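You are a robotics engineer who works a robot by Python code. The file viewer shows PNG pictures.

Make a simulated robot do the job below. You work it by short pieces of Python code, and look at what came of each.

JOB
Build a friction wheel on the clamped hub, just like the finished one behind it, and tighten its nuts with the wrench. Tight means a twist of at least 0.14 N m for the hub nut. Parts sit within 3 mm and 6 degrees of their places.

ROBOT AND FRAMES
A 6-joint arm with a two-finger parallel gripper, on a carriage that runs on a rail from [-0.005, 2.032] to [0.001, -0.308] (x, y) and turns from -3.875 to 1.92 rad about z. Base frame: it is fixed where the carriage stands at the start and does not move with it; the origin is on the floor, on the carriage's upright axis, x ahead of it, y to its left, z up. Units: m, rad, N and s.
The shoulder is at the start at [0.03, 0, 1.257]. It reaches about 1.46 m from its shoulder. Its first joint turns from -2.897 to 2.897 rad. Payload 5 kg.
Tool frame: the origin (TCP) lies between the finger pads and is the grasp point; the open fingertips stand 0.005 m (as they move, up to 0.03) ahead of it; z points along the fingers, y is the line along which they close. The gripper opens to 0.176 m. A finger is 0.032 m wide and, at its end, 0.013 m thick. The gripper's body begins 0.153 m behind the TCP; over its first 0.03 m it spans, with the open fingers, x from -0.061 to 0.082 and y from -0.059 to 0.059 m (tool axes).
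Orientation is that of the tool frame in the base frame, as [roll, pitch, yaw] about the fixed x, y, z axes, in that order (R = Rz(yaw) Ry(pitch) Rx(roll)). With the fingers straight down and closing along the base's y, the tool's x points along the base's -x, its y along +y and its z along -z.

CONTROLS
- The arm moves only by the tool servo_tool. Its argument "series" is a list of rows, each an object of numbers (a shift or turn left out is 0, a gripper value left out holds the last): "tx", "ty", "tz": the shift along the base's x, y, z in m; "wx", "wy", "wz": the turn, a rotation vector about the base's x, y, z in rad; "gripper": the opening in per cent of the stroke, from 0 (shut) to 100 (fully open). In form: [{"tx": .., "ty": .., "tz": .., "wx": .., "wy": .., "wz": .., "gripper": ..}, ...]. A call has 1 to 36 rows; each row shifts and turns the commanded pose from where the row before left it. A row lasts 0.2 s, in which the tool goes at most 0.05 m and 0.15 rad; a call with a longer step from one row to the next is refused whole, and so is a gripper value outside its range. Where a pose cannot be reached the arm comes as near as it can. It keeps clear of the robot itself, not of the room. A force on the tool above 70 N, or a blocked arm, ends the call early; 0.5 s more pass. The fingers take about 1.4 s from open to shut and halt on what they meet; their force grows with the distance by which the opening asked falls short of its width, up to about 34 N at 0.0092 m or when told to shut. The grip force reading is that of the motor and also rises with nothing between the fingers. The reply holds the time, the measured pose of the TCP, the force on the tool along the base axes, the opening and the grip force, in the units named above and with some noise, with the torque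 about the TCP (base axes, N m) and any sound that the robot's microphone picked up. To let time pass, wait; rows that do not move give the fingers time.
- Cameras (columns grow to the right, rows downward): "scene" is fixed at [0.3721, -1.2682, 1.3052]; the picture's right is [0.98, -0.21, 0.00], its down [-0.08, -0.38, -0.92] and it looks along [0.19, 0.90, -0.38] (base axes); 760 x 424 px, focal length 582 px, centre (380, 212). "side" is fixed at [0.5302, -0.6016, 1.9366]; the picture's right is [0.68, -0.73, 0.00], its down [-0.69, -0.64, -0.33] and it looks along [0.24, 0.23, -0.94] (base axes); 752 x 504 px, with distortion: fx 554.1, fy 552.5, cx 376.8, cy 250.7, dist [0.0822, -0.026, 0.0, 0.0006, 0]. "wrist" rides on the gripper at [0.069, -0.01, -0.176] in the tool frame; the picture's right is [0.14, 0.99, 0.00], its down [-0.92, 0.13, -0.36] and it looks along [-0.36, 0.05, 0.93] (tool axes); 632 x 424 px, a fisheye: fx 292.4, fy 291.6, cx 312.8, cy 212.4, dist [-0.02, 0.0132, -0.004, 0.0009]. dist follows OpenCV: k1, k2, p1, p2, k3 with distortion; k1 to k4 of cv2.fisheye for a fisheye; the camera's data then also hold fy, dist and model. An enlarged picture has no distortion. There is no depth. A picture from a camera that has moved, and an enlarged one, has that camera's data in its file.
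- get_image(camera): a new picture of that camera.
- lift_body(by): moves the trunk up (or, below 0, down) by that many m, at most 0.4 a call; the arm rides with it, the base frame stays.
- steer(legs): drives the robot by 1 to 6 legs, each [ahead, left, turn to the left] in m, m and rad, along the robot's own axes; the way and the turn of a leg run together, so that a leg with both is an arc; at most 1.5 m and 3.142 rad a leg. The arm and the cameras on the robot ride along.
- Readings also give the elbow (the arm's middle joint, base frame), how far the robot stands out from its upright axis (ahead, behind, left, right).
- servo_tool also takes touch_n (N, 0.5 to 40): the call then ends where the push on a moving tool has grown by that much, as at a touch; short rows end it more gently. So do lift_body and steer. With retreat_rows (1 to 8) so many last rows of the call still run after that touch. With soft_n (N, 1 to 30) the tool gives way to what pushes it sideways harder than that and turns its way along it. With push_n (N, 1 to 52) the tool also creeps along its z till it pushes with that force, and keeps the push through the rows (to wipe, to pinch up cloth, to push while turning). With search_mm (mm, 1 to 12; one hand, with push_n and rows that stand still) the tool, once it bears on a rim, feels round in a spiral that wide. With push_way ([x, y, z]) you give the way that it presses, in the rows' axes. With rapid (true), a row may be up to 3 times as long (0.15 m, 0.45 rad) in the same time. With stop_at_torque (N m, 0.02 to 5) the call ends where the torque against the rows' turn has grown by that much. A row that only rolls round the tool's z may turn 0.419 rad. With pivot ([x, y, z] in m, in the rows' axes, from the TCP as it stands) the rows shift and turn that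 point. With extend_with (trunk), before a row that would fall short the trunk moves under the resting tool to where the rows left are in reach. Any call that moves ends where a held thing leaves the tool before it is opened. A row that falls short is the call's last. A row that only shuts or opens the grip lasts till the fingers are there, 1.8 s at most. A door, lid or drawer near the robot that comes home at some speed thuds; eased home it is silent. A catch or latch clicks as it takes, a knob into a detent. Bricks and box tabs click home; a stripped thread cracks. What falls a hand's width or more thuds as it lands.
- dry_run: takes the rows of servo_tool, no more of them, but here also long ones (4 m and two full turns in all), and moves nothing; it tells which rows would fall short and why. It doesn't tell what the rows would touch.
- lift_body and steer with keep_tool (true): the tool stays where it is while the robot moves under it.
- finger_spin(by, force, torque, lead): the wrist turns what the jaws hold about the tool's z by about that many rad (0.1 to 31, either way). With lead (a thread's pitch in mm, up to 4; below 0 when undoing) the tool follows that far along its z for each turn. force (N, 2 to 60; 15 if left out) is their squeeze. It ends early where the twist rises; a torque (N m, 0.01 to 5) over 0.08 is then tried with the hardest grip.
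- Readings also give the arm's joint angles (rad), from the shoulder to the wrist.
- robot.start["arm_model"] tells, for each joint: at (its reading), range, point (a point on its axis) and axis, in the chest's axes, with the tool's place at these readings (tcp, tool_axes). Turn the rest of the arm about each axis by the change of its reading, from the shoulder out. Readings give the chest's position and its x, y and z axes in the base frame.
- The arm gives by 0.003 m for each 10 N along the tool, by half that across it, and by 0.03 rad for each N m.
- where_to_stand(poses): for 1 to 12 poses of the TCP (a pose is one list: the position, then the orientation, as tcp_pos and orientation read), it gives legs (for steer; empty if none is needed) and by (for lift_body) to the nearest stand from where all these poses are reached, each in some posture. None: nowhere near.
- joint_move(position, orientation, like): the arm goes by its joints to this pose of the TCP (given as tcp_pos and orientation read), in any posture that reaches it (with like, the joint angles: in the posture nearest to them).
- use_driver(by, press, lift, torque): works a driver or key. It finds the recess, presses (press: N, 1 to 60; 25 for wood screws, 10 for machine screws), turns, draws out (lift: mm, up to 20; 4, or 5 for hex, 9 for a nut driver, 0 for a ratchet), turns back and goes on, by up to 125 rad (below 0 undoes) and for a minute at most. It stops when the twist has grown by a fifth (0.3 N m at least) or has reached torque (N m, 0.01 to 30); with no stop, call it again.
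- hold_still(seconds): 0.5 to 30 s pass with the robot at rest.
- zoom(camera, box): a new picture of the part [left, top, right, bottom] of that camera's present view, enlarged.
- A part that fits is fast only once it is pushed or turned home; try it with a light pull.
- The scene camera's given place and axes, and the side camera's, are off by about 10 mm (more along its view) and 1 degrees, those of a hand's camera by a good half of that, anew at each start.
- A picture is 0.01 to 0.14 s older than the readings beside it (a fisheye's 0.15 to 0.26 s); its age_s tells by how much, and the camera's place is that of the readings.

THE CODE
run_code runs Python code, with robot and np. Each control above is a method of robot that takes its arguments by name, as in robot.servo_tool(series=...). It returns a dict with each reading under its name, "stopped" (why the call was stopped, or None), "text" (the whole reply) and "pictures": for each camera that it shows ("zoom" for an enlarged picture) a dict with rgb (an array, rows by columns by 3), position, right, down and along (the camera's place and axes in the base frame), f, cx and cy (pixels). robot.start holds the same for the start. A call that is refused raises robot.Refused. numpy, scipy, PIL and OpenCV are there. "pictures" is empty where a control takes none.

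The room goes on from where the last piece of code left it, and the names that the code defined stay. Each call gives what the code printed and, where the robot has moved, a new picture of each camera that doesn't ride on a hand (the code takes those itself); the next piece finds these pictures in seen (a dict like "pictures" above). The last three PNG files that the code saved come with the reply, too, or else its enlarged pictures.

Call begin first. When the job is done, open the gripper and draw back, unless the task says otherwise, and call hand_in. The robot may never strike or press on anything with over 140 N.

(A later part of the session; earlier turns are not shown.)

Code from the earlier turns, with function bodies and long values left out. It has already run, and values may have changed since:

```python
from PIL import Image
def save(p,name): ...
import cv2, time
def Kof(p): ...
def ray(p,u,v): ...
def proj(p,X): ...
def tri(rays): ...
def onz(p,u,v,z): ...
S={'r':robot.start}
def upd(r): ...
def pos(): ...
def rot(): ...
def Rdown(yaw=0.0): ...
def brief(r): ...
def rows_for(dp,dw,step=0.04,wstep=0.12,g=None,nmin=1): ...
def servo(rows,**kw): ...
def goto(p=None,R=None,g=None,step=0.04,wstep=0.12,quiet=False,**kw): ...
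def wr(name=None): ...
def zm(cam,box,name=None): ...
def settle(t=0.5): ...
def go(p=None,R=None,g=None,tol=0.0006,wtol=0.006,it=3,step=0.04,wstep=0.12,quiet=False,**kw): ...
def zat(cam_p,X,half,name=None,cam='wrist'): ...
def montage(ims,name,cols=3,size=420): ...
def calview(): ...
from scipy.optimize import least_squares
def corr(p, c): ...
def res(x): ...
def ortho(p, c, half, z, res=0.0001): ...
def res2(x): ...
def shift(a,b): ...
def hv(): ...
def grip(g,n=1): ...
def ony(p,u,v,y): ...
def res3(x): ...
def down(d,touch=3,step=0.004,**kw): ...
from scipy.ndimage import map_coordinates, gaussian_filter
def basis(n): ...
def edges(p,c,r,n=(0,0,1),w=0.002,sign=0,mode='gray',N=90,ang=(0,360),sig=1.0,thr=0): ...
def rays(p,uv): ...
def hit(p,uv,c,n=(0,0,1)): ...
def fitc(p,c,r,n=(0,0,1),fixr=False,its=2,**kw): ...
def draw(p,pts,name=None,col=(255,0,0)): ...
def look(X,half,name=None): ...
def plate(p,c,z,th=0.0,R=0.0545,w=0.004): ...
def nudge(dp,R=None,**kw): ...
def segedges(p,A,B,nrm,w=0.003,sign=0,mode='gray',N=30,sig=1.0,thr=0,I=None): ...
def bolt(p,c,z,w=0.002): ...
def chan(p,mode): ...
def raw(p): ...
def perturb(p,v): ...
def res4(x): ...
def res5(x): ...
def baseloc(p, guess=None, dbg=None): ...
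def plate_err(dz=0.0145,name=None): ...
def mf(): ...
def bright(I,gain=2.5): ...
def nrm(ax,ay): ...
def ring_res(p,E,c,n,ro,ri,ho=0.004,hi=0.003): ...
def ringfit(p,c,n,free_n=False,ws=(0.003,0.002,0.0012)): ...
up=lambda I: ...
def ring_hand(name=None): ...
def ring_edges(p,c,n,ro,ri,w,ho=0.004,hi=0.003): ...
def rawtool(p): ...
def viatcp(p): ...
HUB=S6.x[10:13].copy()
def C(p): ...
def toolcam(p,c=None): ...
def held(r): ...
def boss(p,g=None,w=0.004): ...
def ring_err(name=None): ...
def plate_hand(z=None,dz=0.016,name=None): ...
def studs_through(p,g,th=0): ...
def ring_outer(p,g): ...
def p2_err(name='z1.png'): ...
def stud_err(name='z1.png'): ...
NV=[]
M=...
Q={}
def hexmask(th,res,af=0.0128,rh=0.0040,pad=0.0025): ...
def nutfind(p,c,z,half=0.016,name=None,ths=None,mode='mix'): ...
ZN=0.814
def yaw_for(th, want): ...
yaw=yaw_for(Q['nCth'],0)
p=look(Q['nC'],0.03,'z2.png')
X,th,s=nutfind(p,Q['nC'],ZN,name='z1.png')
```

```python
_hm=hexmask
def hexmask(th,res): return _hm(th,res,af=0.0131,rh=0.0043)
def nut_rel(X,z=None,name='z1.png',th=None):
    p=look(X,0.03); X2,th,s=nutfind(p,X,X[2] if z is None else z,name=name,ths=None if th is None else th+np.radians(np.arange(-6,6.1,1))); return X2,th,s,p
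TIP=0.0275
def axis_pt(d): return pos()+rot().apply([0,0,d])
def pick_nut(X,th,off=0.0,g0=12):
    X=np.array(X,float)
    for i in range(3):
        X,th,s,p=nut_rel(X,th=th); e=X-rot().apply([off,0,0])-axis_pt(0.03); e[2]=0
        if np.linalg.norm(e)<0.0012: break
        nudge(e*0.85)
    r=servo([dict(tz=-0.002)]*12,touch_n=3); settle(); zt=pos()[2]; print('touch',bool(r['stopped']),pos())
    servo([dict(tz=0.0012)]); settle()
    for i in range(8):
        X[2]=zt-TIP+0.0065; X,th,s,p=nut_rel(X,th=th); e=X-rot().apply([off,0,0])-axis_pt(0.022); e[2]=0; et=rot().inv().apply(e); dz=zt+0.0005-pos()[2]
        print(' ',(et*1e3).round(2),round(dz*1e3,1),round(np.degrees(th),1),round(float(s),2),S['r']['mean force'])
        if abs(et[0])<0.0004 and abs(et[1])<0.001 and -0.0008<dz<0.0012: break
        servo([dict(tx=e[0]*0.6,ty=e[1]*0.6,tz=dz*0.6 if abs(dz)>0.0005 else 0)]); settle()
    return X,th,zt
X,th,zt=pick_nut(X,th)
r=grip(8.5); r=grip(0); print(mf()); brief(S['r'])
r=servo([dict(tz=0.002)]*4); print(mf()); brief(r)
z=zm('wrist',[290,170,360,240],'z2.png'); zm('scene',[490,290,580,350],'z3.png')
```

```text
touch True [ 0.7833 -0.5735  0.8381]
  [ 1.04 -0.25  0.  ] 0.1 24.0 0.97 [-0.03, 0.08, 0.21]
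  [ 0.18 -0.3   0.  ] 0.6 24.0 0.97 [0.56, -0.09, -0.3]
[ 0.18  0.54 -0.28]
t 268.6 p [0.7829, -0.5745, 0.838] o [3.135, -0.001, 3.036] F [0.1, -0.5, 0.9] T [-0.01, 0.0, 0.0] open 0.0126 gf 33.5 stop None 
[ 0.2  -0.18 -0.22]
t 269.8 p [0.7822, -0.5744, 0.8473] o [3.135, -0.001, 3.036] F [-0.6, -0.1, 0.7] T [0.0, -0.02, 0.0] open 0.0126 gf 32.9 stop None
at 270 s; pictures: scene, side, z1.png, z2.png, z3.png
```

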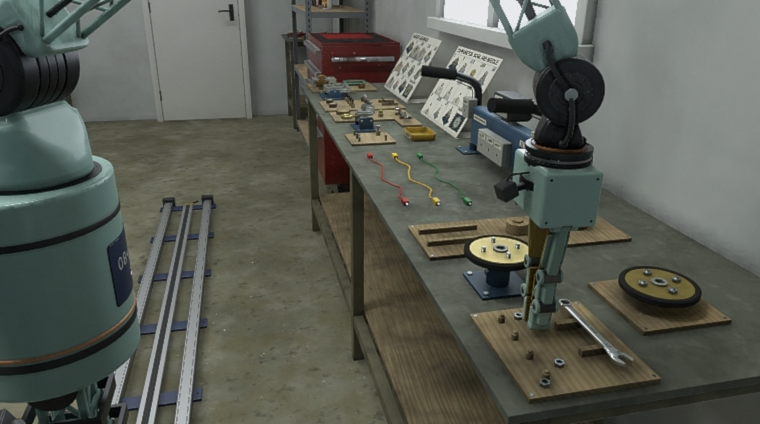

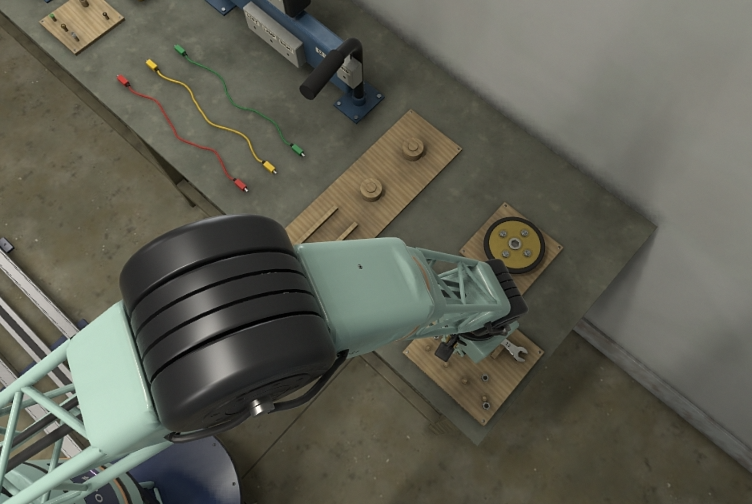

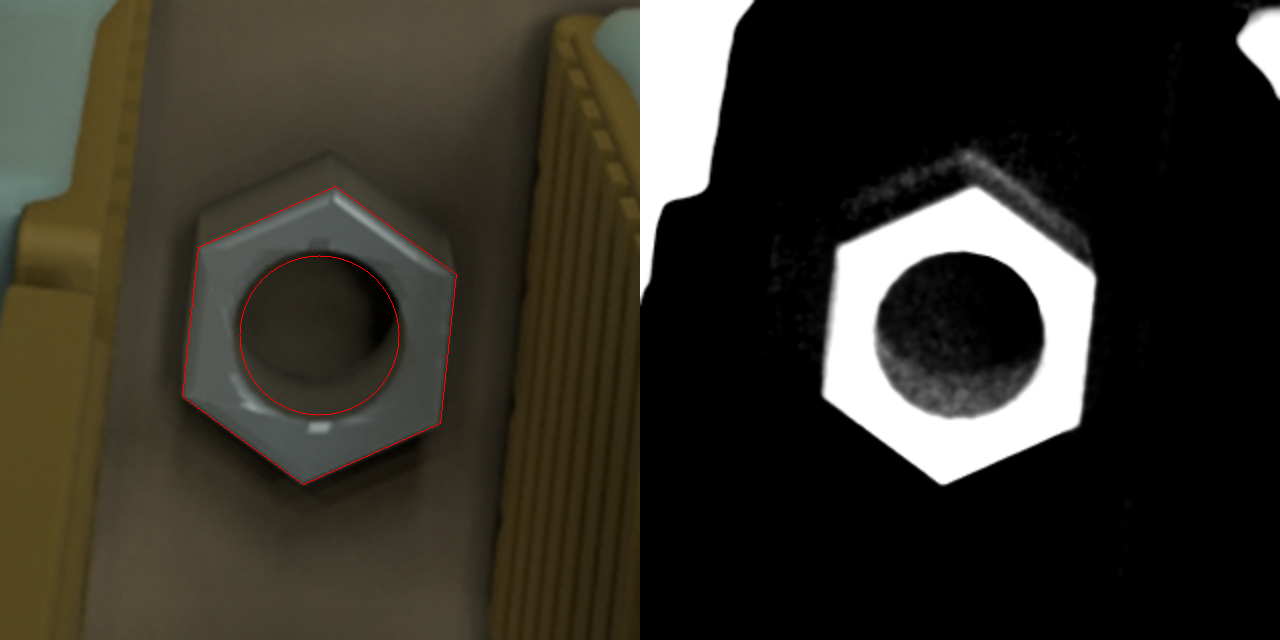

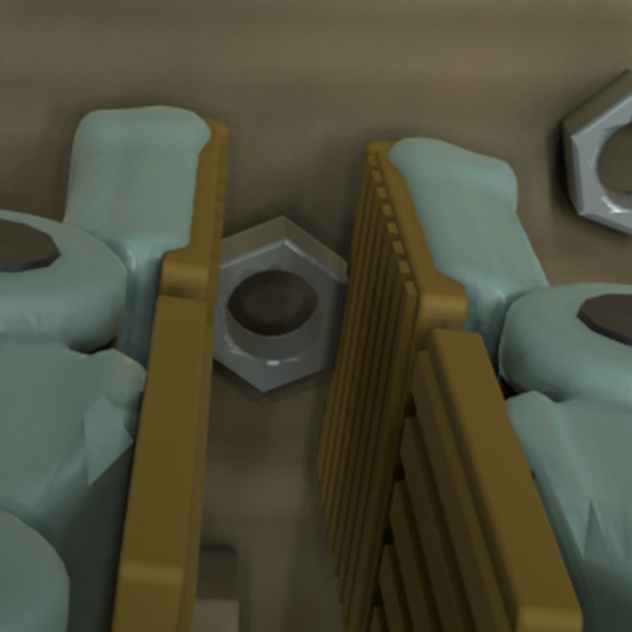

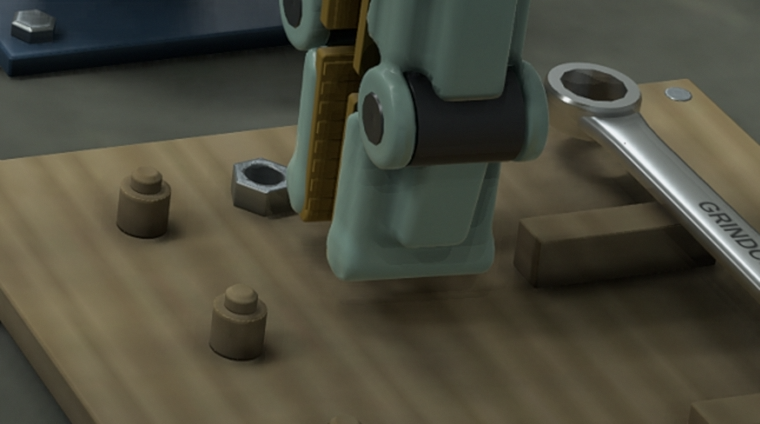

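```python
def nut_hand(name=None,d=0.022):
    z=zm('wrist',[295,175,355,235]); q=toolcam(z)
    c,r,qq,uv=fitc(q,[0,0,d],0.0043,n=(0,0,1),w=0.0012,sign=1,mode='gray',N=60,fixr=True,its=1)
    X,th,s=nutfind(q,[0,0,d],d,half=0.013,name=name,ths=np.radians(np.arange(20,41,1.0)))
    return X,th,s,z
print(nut_hand('z1.png')[:3])
held(goto(pos()+[0,0,0.085],step=0.02,quiet=True))
held(go([0.875,-0.416,0.925],Rdown(0),it=0,step=0.03))
ZP=0.8695; RP=0.0539
def wheel(p,g=None,name=None,free=True):
    c=np.array([HUB[0],HUB[1],ZP] if g is None else g,float); G=gaussian_filter(chan(p,'gray'),1); Y=gaussian_filter(chan(p,'yel'),1)
    for w in(0.005,0.0015):
        uv=edges(p,c,RP,w=w,sign=-1,mode='gray',N=180,thr=4); P=hit(p,uv,c); u=(P-c)/np.linalg.norm(P-c,axis=1)[:,None]
        a=proj(p,P+u*0.002)[:,::-1].T; b=proj(p,P-u*0.002)[:,::-1].T
        ok=(map_coordinates(Y,a,order=1)<35)&(map_coordinates(G,a,order=1)<50)&(map_coordinates(Y,b,order=1)>70); uv=uv[ok]
        f=lambda y: np.r_[np.linalg.norm(hit(p,uv,y)-y,axis=1)-RP,(y[2]-ZP)*(0.05 if free else 5)]
        s=least_squares(f,c,loss='cauchy',f_scale=0.00015,x_scale=0.001); c=s.x
    if name: draw(p,uv,name)
    return c,uv,float(np.median(np.abs(s.fun)))
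p=look([0.79,-0.416,0.87],0.07); c,uv,q=wheel(p); print(c,len(uv),q)
def studtops(p,c,h,w=0.0015):
    out=[];pts=[]
    for i in range(4):
        a=i*np.pi/2; s_,r,q,uv=fitc(p,c+[0.032*np.cos(a),0.032*np.sin(a),h],0.0029,w=w,sign=-1,N=36,its=3,fixr=True); out.append(np.r_[s_-c,q]); pts.append(uv)
    return np.array(out),np.vstack(pts)
st,pts=studtops(p,c,0.0085); print(st*1e3); draw(p,np.vstack([uv,pts]),'z2.png'); WREF=p
```

```text
(array([-0.0003, -0.0001,  0.022 ]), np.float64(0.5410520681182421), np.float32(0.6913836))
t 274.1 p [0.8737, -0.4154, 0.9251] o [-3.137, 0.002, 3.14] F [-0.4, -0.3, -0.4] T [-0.01, 0.01, 0.0] open 0.0126 gf 33.6 stop None 
[ 0.7896 -0.4162  0.8685] 180 4.58717618410584e-05
[[  32.3538    0.1743    8.5    1000.    ]
 [  -0.0549   32.4723    8.5    1000.    ]
 [ -32.3484    0.1143    8.5    1000.    ]
 [   0.0413  -32.2177    8.5    1000.    ]]
at 274 s; pictures: scene, side, z1.png, z2.png
```

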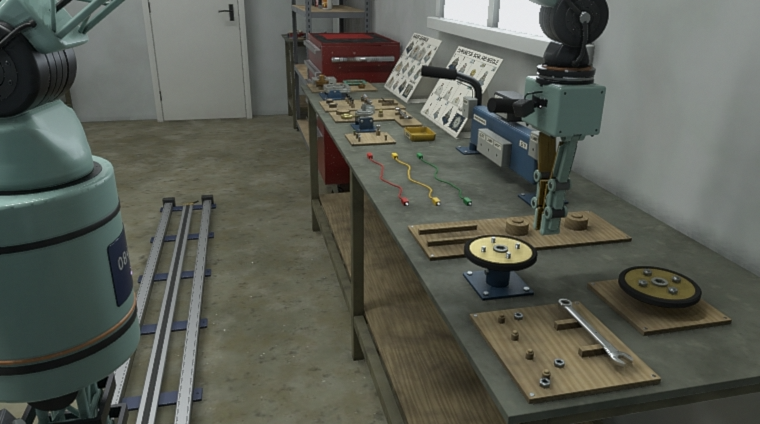

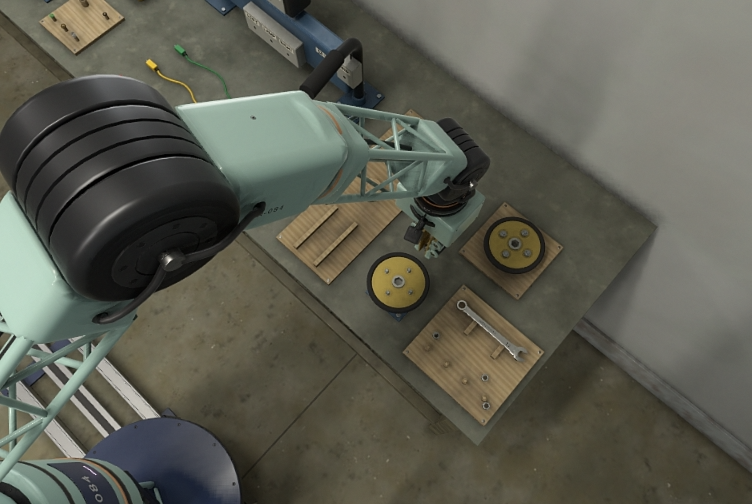

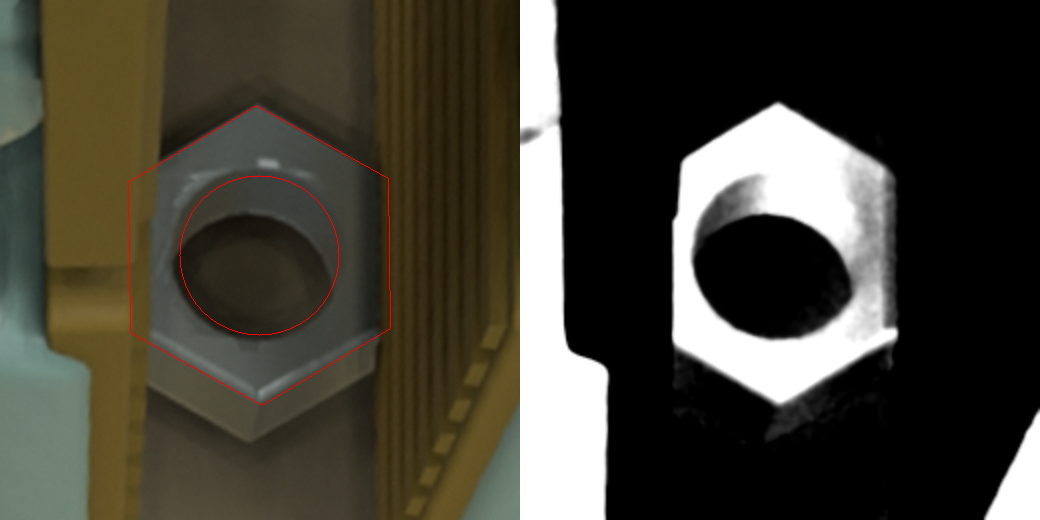

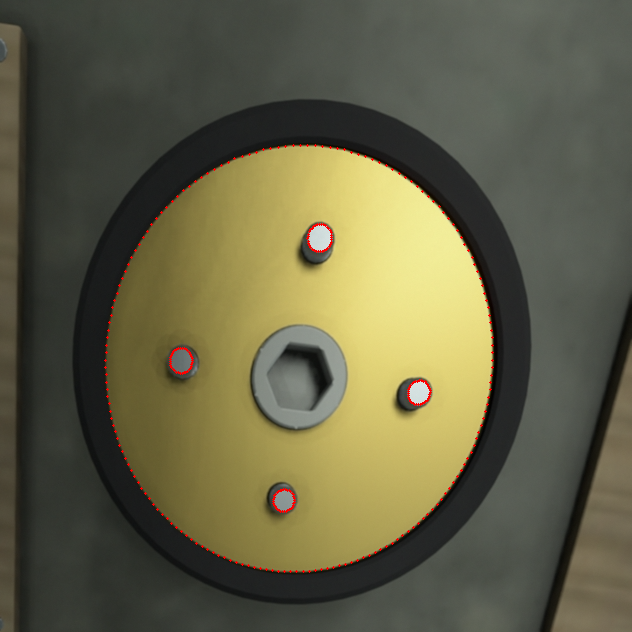

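```python
SOFF={'xp':np.array([0.0321,0.00015,0]),'yp':np.array([0,0.03225,0]),'xm':np.array([-0.0321,0.0001,0]),'ym':np.array([0,-0.0320,0])}
NH=np.array([-0.0003,-0.0001,0.0285])
def stud_loc(k,name='z1.png'):
    p=look([HUB[0],HUB[1],ZP],0.07); c,uv,q=wheel(p,name=name); return c+SOFF[k]+[0,0,0.0095],len(uv)
def nut_err(k,name='z1.png'):
    s_,n=stud_loc(k,name); return s_-(pos()+rot().apply(NH)),n
def align_nut(k,gap,tol=0.0004,n=8):
    for i in range(n):
        e,m=nut_err(k); print(' ',(e*1e3).round(2),m,pos(),S['r']['mean force'],S['r']['orientation'])
        ez=e[2]+gap
        if np.linalg.norm(e[:2])<tol and abs(ez)<0.0015: break
        servo([dict(tx=e[0]*0.65,ty=e[1]*0.65,tz=ez*0.65 if abs(ez)>0.0008 else 0)]); settle()
    return e
go([HUB[0]+0.032,HUB[1],0.918],Rdown(0),it=1,step=0.02)
servo([dict(tz=-0.002)]*4,touch_n=3); settle()
e=align_nut('xp',0.002)
zm('wrist',[295,175,355,235],'z2.png'); zm('scene',[470,220,560,280],'z3.png')
```

```text
t 276.6 p [0.8215, -0.4177, 0.9162] o [-3.139, 0.001, 3.141] F [0.0, 0.1, 0.3] T [0.01, 0.0, -0.04] open 0.0126 gf 33.5 stop None 
  [ 0.4   1.9  -2.41] 133 [ 0.8211 -0.4166  0.91  ] [-0.18, -0.18, 1.55] [-3.139, 0.001, 3.141]
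  [-0.8   1.09 -2.41] 134 [ 0.8243 -0.4171  0.9087] [-0.17, 0.18, 0.0] [-3.138, 0.0, 3.141]
  [ 0.2   0.89 -2.43] 132 [ 0.8219 -0.4161  0.9075] [0.02, -0.31, 0.56] [-3.138, 0.0, 3.141]
  [-0.01 -0.13 -2.39] 134 [ 0.8224 -0.4148  0.908 ] [-0.25, -0.05, -0.4] [-3.138, 0.0, 3.141]
at 282 s; pictures: scene, side, z1.png, z2.png, z3.png
```

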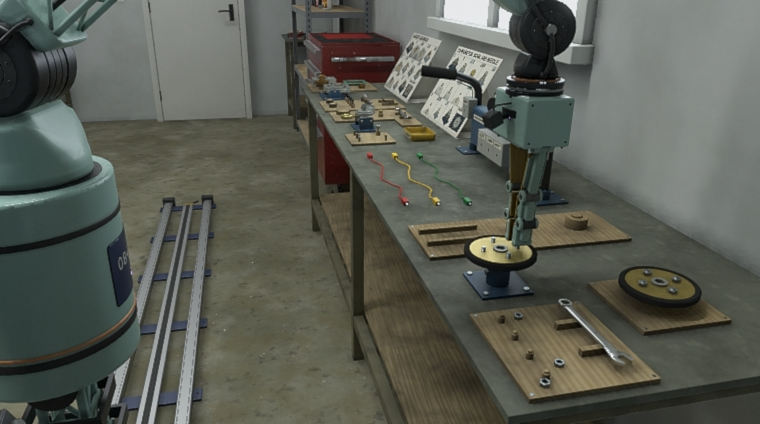

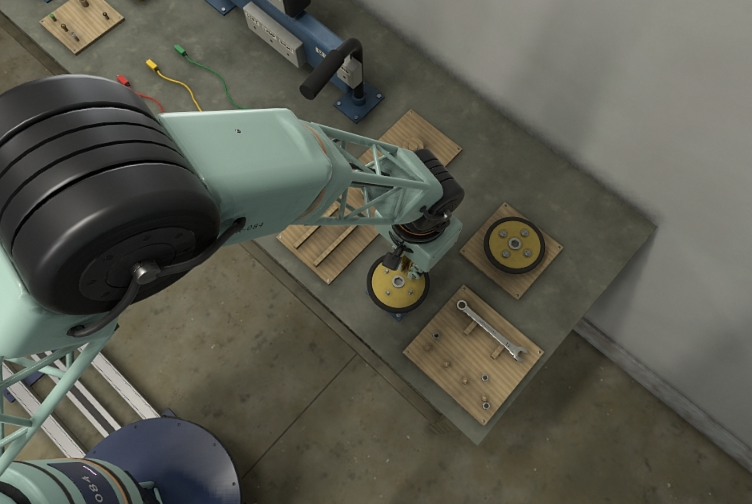

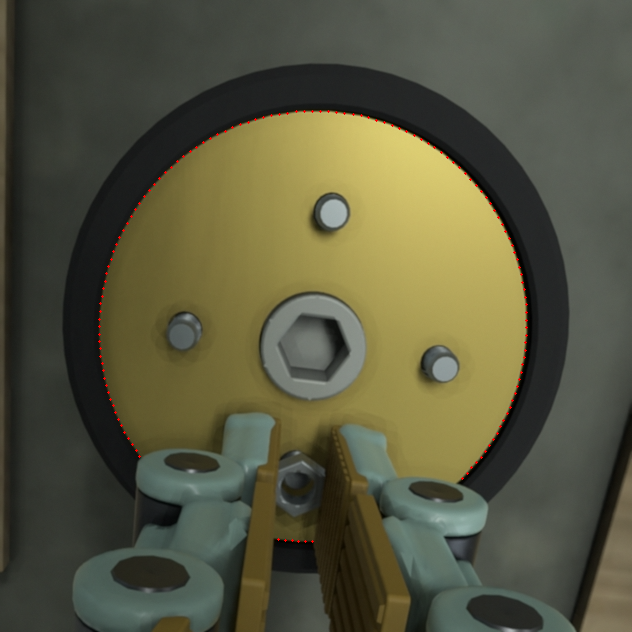

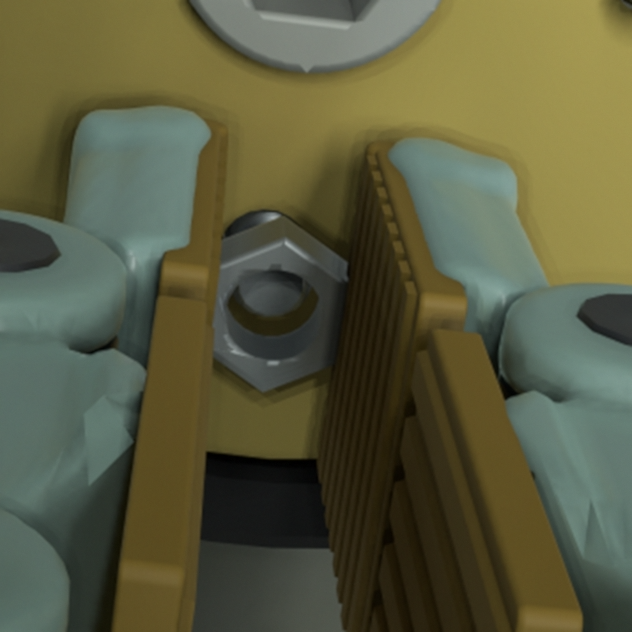

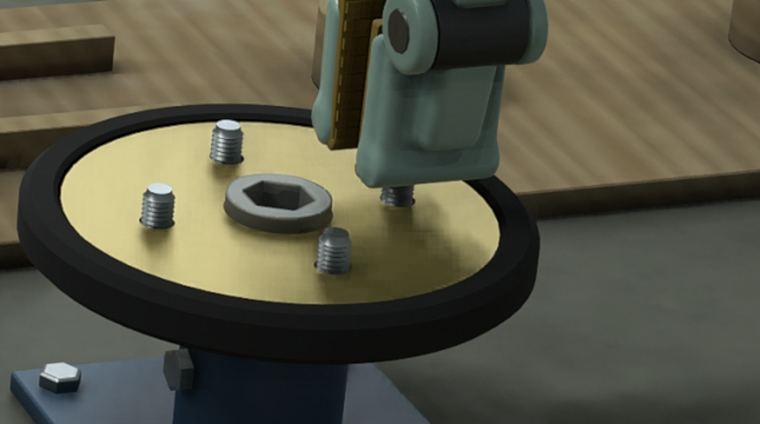

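```python
def yaw():
    x=rot().apply([-1,0,0]); a=np.arctan2(x[1],x[0]); j=S['r']['joint angles']; est=-j[0]-j[6]
    return a+2*np.pi*np.round((est-a)/(2*np.pi))
def turn(a,per=0.2,lead=0.0,**kw):
    n=int(np.ceil(abs(a)/per)); return servo([dict(wz=a/n,tz=lead*a/n/(2*np.pi)) for _ in range(n)],**kw)
r=servo([{}]*5,push_n=2); brief(r); print(r['text'][-150:]); e,m=nut_err('xp'); print(e*1e3,m)
r=turn(2.5,push_n=2); brief(r); settle(); e,m=nut_err('xp'); print(e*1e3,m,yaw(),S['r']['mean force'])
zm('wrist',[295,175,355,235],'z2.png'); zm('scene',[470,220,560,280],'z3.png')
```

```text
t 283.0 p [0.8223, -0.4156, 0.9057] o [-3.138, -0.002, 3.141] F [-1.8, -1.3, 0.3] T [-0.02, 0.0, 0.0] open 0.0126 gf 34.0 stop None 
nds out: [0.886, 0.247, 2.515, 0.285]
chest position: [-0.0003, -0.2525, 1.181]
chest axes: [[1.0, 0.0019, 0.0], [-0.0019, 1.0, 0.0], [0.0, 0.0, 1.0]]
[0.6003 0.1037 0.313 ] 132
t 286.2 p [0.8222, -0.4162, 0.9048] o [3.14, -0.002, -0.643] F [-0.3, -0.2, 0.1] T [0.02, -0.01, -0.22] open 0.0148 gf 33.2 stop None 
[-0.6488  0.2158  1.4135] 86 2.500592653589793 [0.21, -0.17, 0.38]
at 287 s; pictures: scene, side, z1.png, z2.png, z3.png
```

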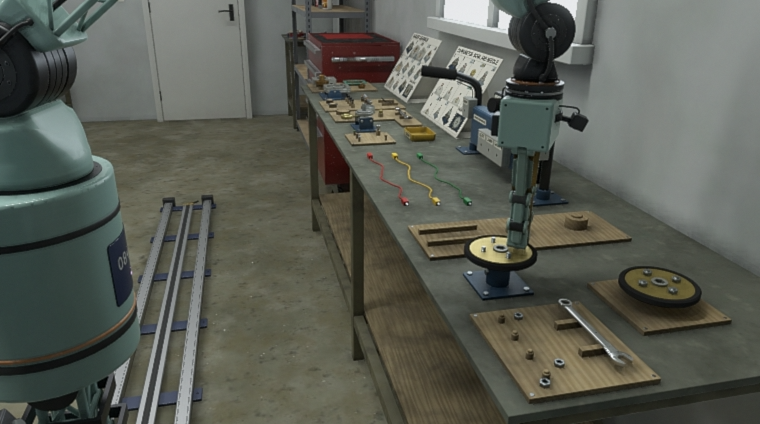

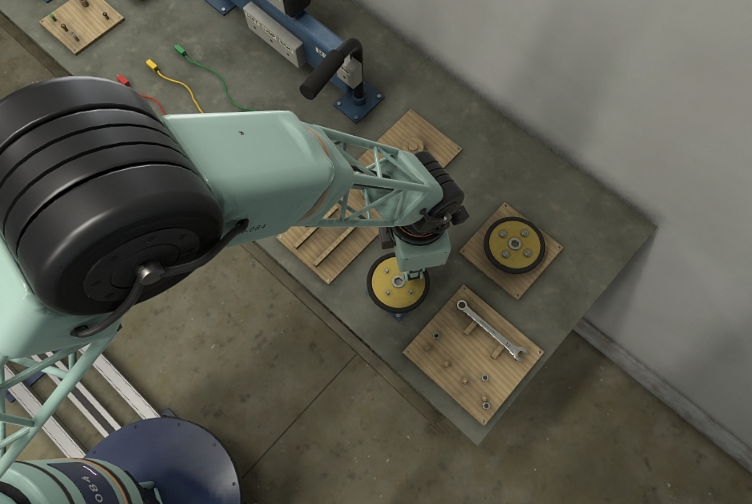

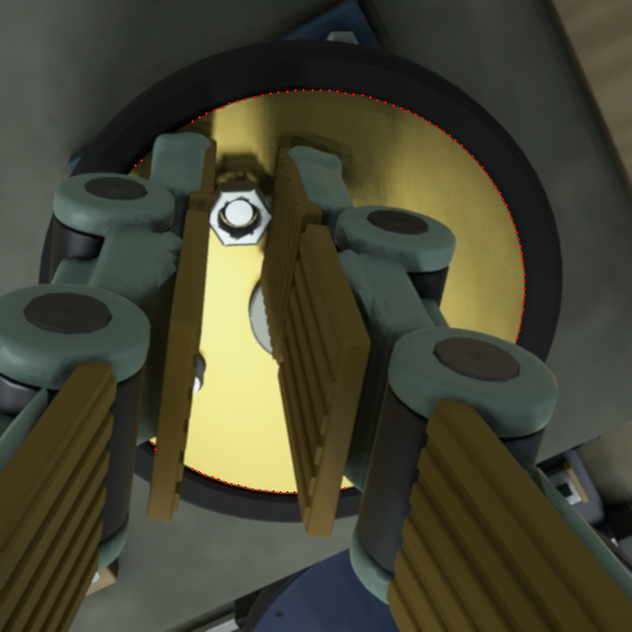

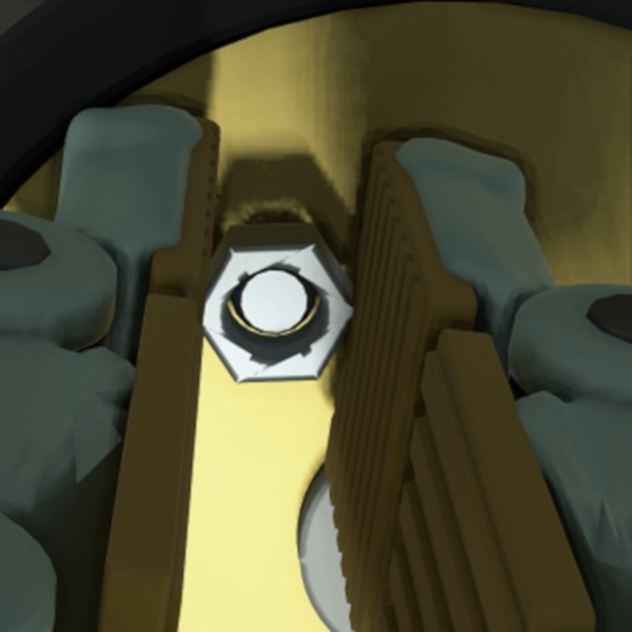

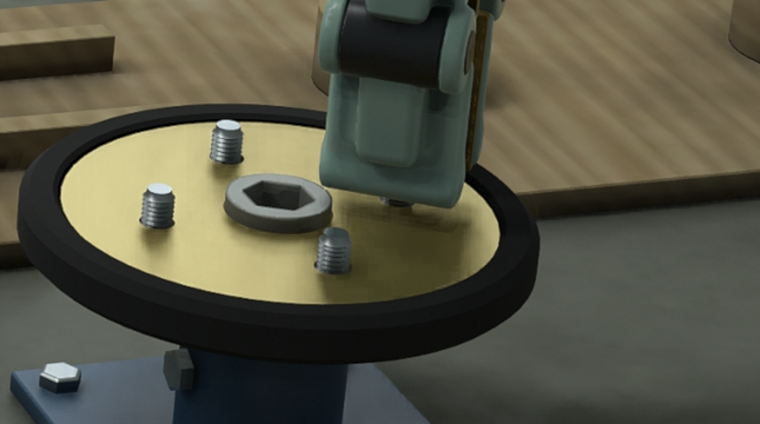

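```python
def extra(r):
    keys=('t:','tcp_pos','orientation','ft_','mean force','opening','gripper_force','joint','elbow','trunk','robot x','stands','chest')
    return [l for l in r['text'].split('\n') if not l.startswith(keys)]
def st(tag=''):
    r=S['r']; print(tag,'t',r['t'],'yaw %.2f'%yaw(),pos(),'F',r.get('mean force',r['ft_force']),'T',r['ft_torque'],'op',r['opening'],'gf',r['gripper_force'],extra(r))
for a in(-0.25,-0.25,-0.25,-0.5):
    r=turn(a,per=0.15,lead=0.00125); st()
settle(); e,m=nut_err('xp'); print(e*1e3,m)
zm('wrist',[295,175,355,235],'z2.png'); zm('scene',[470,220,560,280],'z3.png')
```

```text
t 287.5 yaw 2.26 [ 0.8222 -0.4162  0.9048] F [0.5, -0.8, -0.4] T [0.02, 0.01, -0.01] op 0.0148 gf 33.7 []
 t 288.4 yaw 2.00 [ 0.8223 -0.4162  0.9047] F [-0.9, 0.0, 0.5] T [0.02, 0.02, 0.05] op 0.0148 gf 33.7 []
 t 289.1 yaw 1.75 [ 0.8223 -0.4162  0.9047] F [-0.6, -0.5, 0.4] T [0.02, -0.01, 0.01] op 0.0148 gf 33.2 []
 t 290.2 yaw 1.25 [ 0.8223 -0.4162  0.9046] F [0.0, -1.3, 0.3] T [0.0, 0.02, -0.01] op 0.0148 gf 33.9 []
[-0.2248  0.5154  1.9569] 124
at 291 s; pictures: scene, side, z1.png, z2.png, z3.png
```

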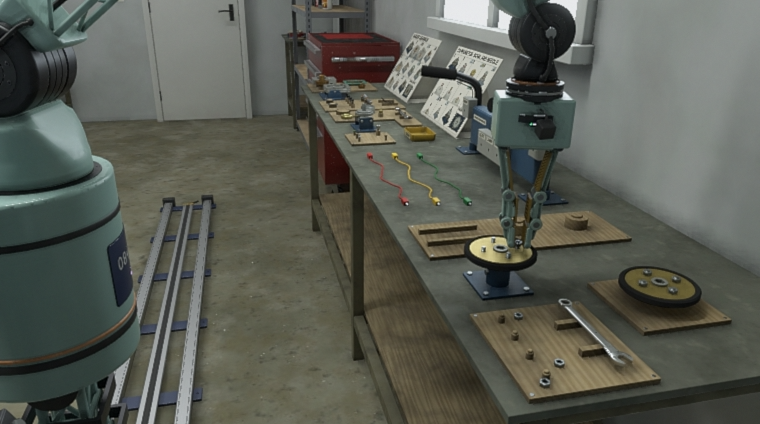

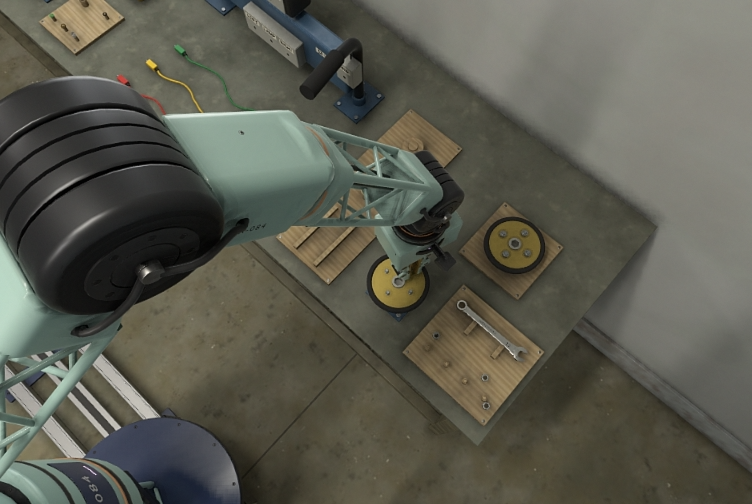

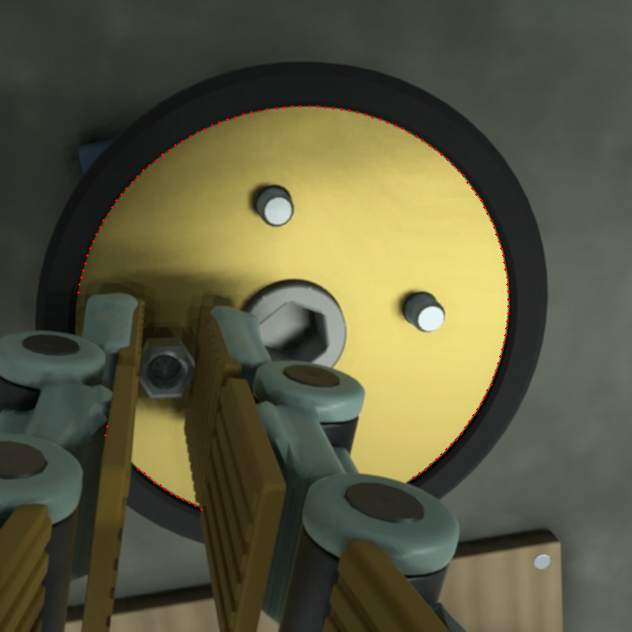

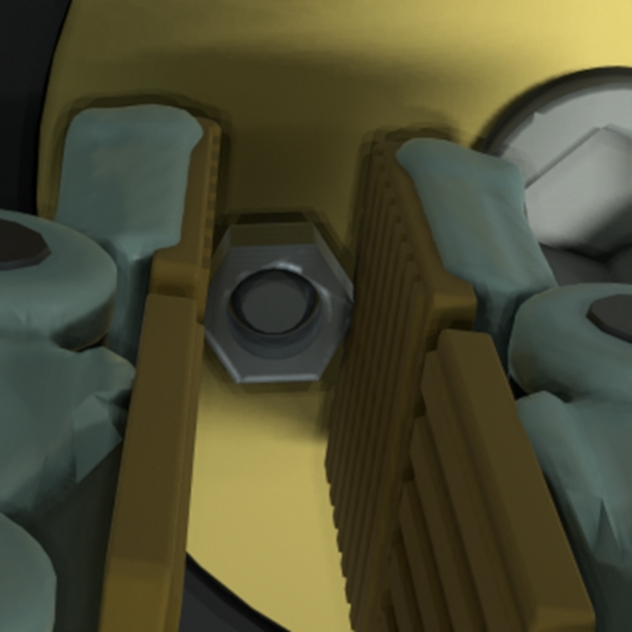

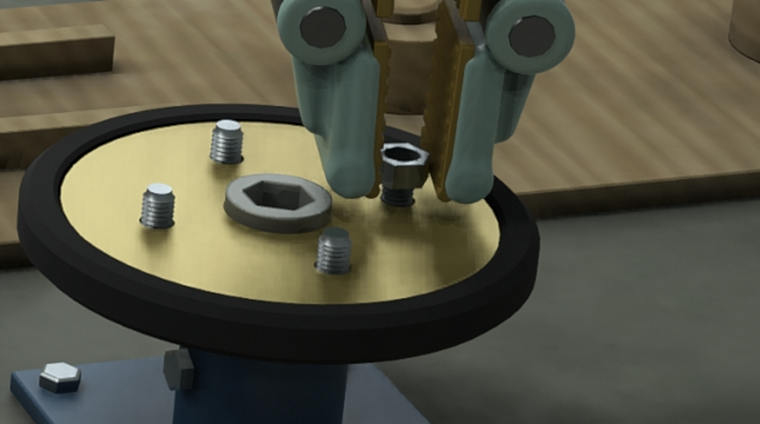

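```python
def tiph(name='z1.png'):
    e,m=nut_err(CUR,name); return 0.0095-e[2],e
CUR='xp'
r=turn(-2.41-yaw(),per=0.2,lead=0.00125,stop_at_torque=0.1); st(); settle(); print(tiph())
r=servo([dict(tz=0.001)]*4,touch_n=3); st('pull'); settle(); st(); print(tiph())
zm('wrist',[295,175,355,235],'z2.png'); zm('scene',[470,220,560,280],'z3.png')
```

```text
t 294.9 yaw -2.41 [ 0.8229 -0.4168  0.9032] F [0.1, -0.5, -1.2] T [-0.01, -0.04, 0.04] op 0.0148 gf 33.1 []
(np.float64(0.007247149619459317), array([-0.0006, -0.0005,  0.0023]))
pull t 296.3 yaw -2.41 [ 0.8229 -0.4167  0.9032] F [0.4, -0.1, 0.2] T [-0.04, 0.04, 0.0] op 0.0148 gf 33.5 ["stopped in row 2: the force on the tool changed by as much as was asked; the commanded pose now lies on the row's line, as far along as the tool got"]
 t 296.8 yaw -2.41 [ 0.8229 -0.4167  0.9032] F [-0.23, -0.81, -0.33] T [-0.01, -0.01, -0.02] op 0.0148 gf 34.1 []
(np.float64(0.0071347322846707), array([-0.0006, -0.0005,  0.0024]))
at 297 s; pictures: scene, side, z1.png, z2.png, z3.png
```

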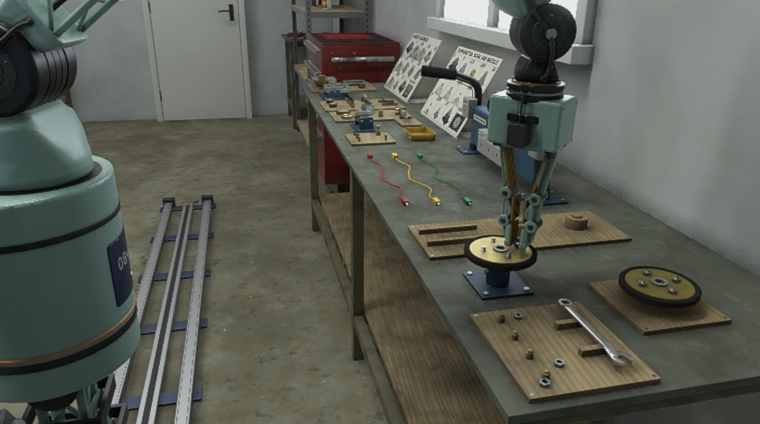

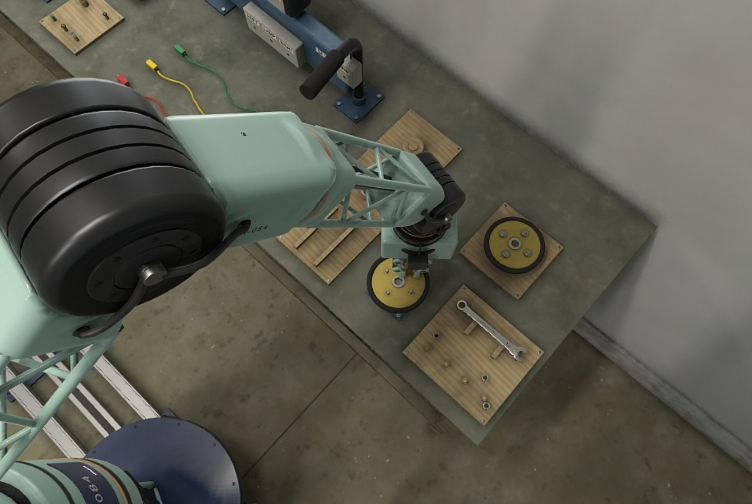

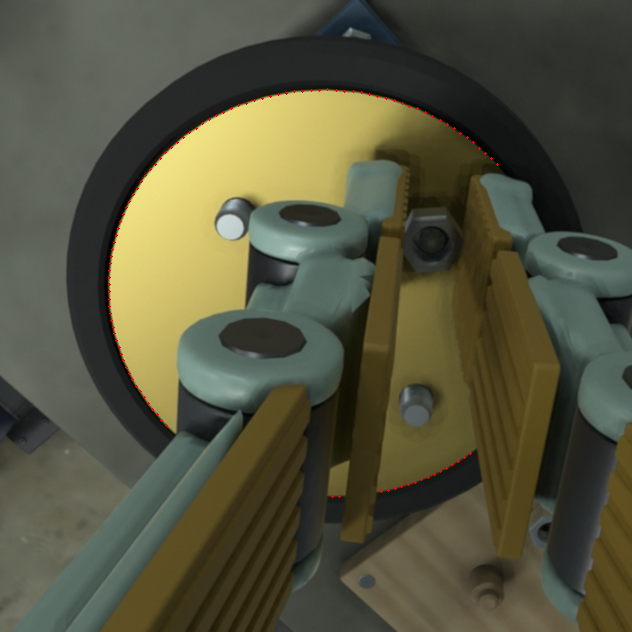

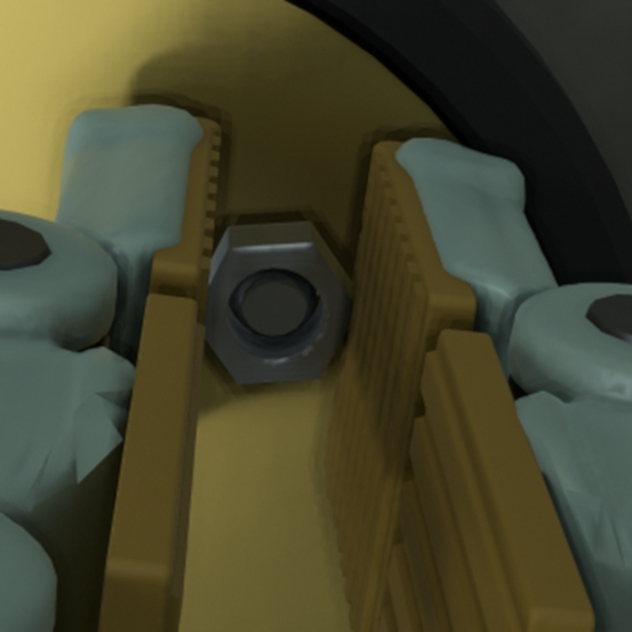

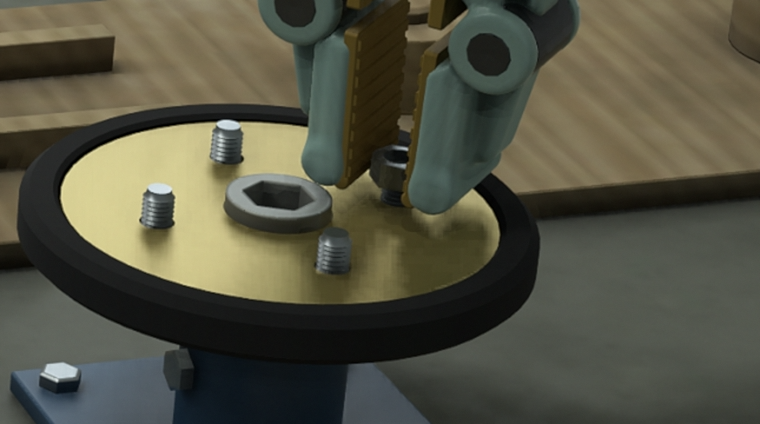

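```python
def roll(a,per=0.4,**kw):
    n=int(np.ceil(abs(a)/per))
    try: return servo([dict(wz=a/n) for _ in range(n)],**kw)
    except robot.Refused as ex:
        S['noroll']=str(ex); n=int(np.ceil(abs(a)/0.149)); return servo([dict(wz=a/n) for _ in range(n)],**kw)
def centre(h,tol=0.0007,n=4,v=False):
    for i in range(n):
        settle(); t,e=tiph(); dz=h-t
        if v: print('   c',(e[:2]*1e3).round(2),round(t*1e3,2))
        if np.linalg.norm(e[:2])<tol and -0.0009<dz<0.0005: break
        servo([dict(tx=e[0]*0.6,ty=e[1]*0.6,tz=dz*0.7)])
    return t,e
SH=[]
def stroke(back,h,fw=5.236,g=5.0,lead=0.00125,tq=0.07):
    grip(11.5); r=roll(back)
    if r['stopped']: st('back'); return r
    t,e=centre(h); grip(g); op=S['r']['opening']; gf=S['r']['gripper_force']
    r=turn(-fw,per=0.2,lead=lead,stop_at_torque=tq); T=r['ft_torque']; ex=extra(r); settle(); t2,e2=tiph()
    print('tip %.1f->%.1f'%(t*1e3,t2*1e3),(e[:2]*1e3).round(1),'op',op,S['r']['opening'],'gf',gf,'yaw %.2f'%yaw(),'F',S['r']['mean force'],'T',T,ex)
    return r
r=stroke(4.712,0.0075); SH.append(zm('scene',[490,235,540,265])['rgb'])
r=stroke(5.236,0.0068); SH.append(zm('scene',[490,235,540,265])['rgb']); zm('wrist',[295,175,355,235],'z2.png')
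montage(SH,'m.png',cols=2,size=600); print(S.get('noroll'))
```

```text
tip 7.5->6.8 [-0.2 -0. ] op 0.014 0.0131 gf 14.7 yaw -2.94 F [3.14, -3.92, -0.2] T [-0.1, 0.01, 0.0] []
tip 7.5->6.5 [-0.2 -0.2] op 0.013 0.013 gf 13.1 yaw -2.94 F [0.23, -3.95, -0.33] T [-0.1, 0.0, 0.0] []
None
at 326 s; pictures: scene, side, z1.png, z2.png, m.png
```

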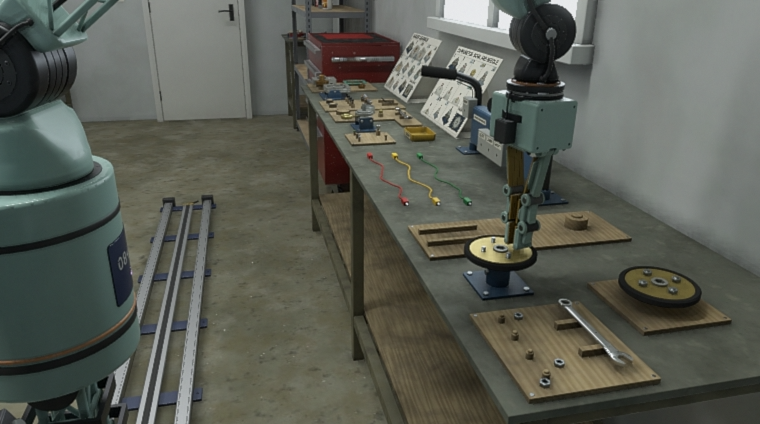

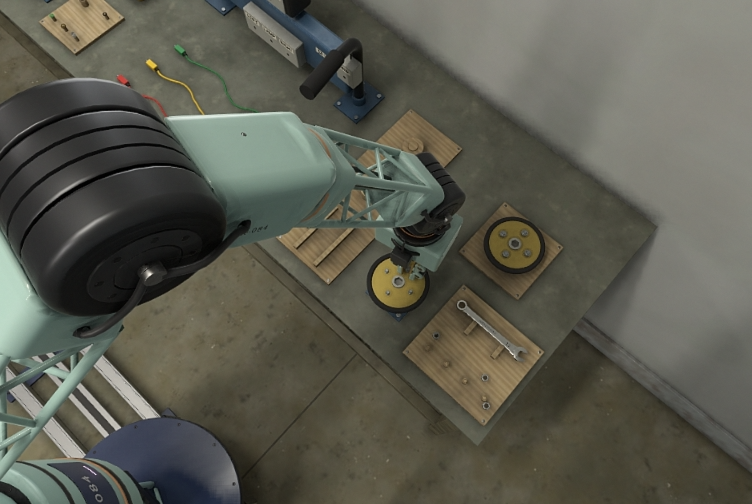

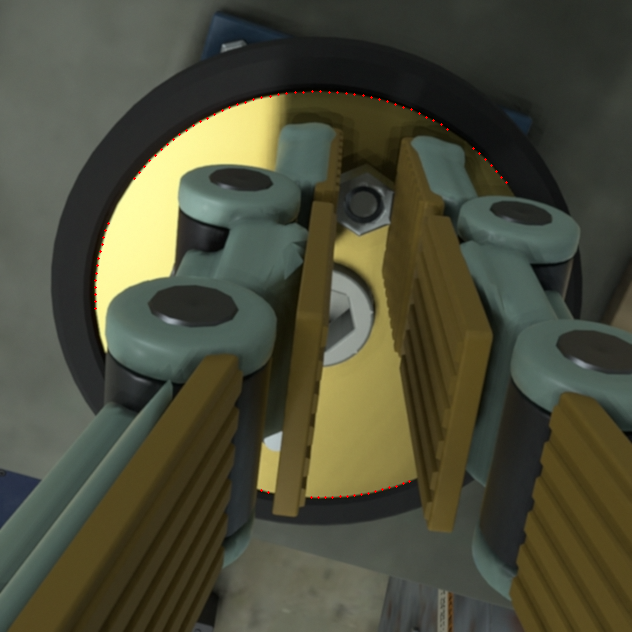

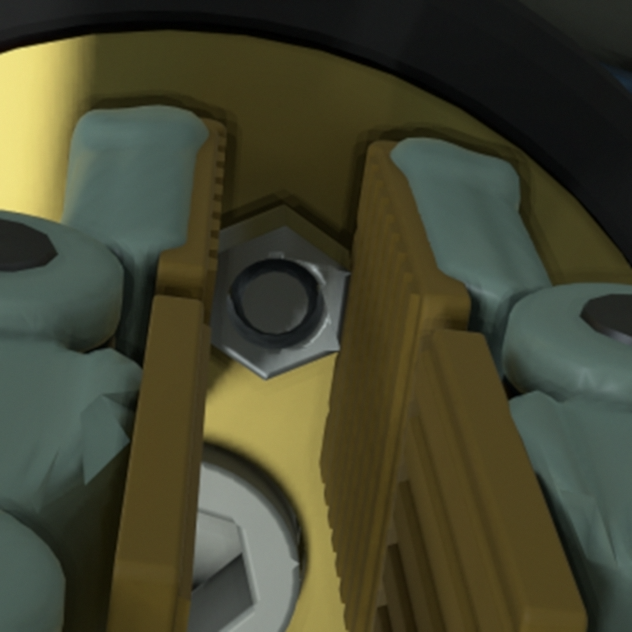

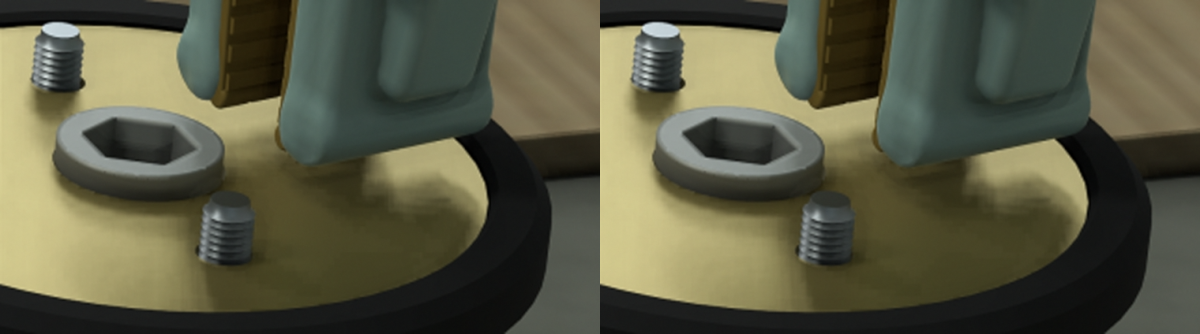

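```python
grip(11.5); roll(-1.75-yaw()); centre(0.007,v=True)
zm('scene',[495,232,545,262],'z2.png')
r=servo([dict(tz=-0.001)]*7,touch_n=2.5); st(); settle(); st(); print(tiph())
zm('scene',[495,232,545,262],'z3.png')
```

```text
c [ 0.09 -1.61] 7.71
   c [ 0.36 -0.67] 6.67
   c [ 0.3  -0.67] 6.69
   c [-0.38  0.52] 6.49
 t 333.9 yaw -1.74 [ 0.8217 -0.4175  0.9013] F [-0.2, -0.4, 0.8] T [-0.03, 0.02, 0.0] op 0.0204 gf 0.1 ["stopped in row 5: the force on the tool changed by as much as was asked; the commanded pose now lies on the row's line, as far along as the tool got"]
 t 334.4 yaw -1.74 [ 0.8217 -0.4175  0.9013] F [0.34, 0.27, 0.17] T [0.0, 0.0, 0.0] op 0.0204 gf 0.0 []
(np.float64(0.005001020733327024), array([-0.0002,  0.0005,  0.0045]))
at 334 s; pictures: scene, side, z2.png, z1.png, z3.png
```

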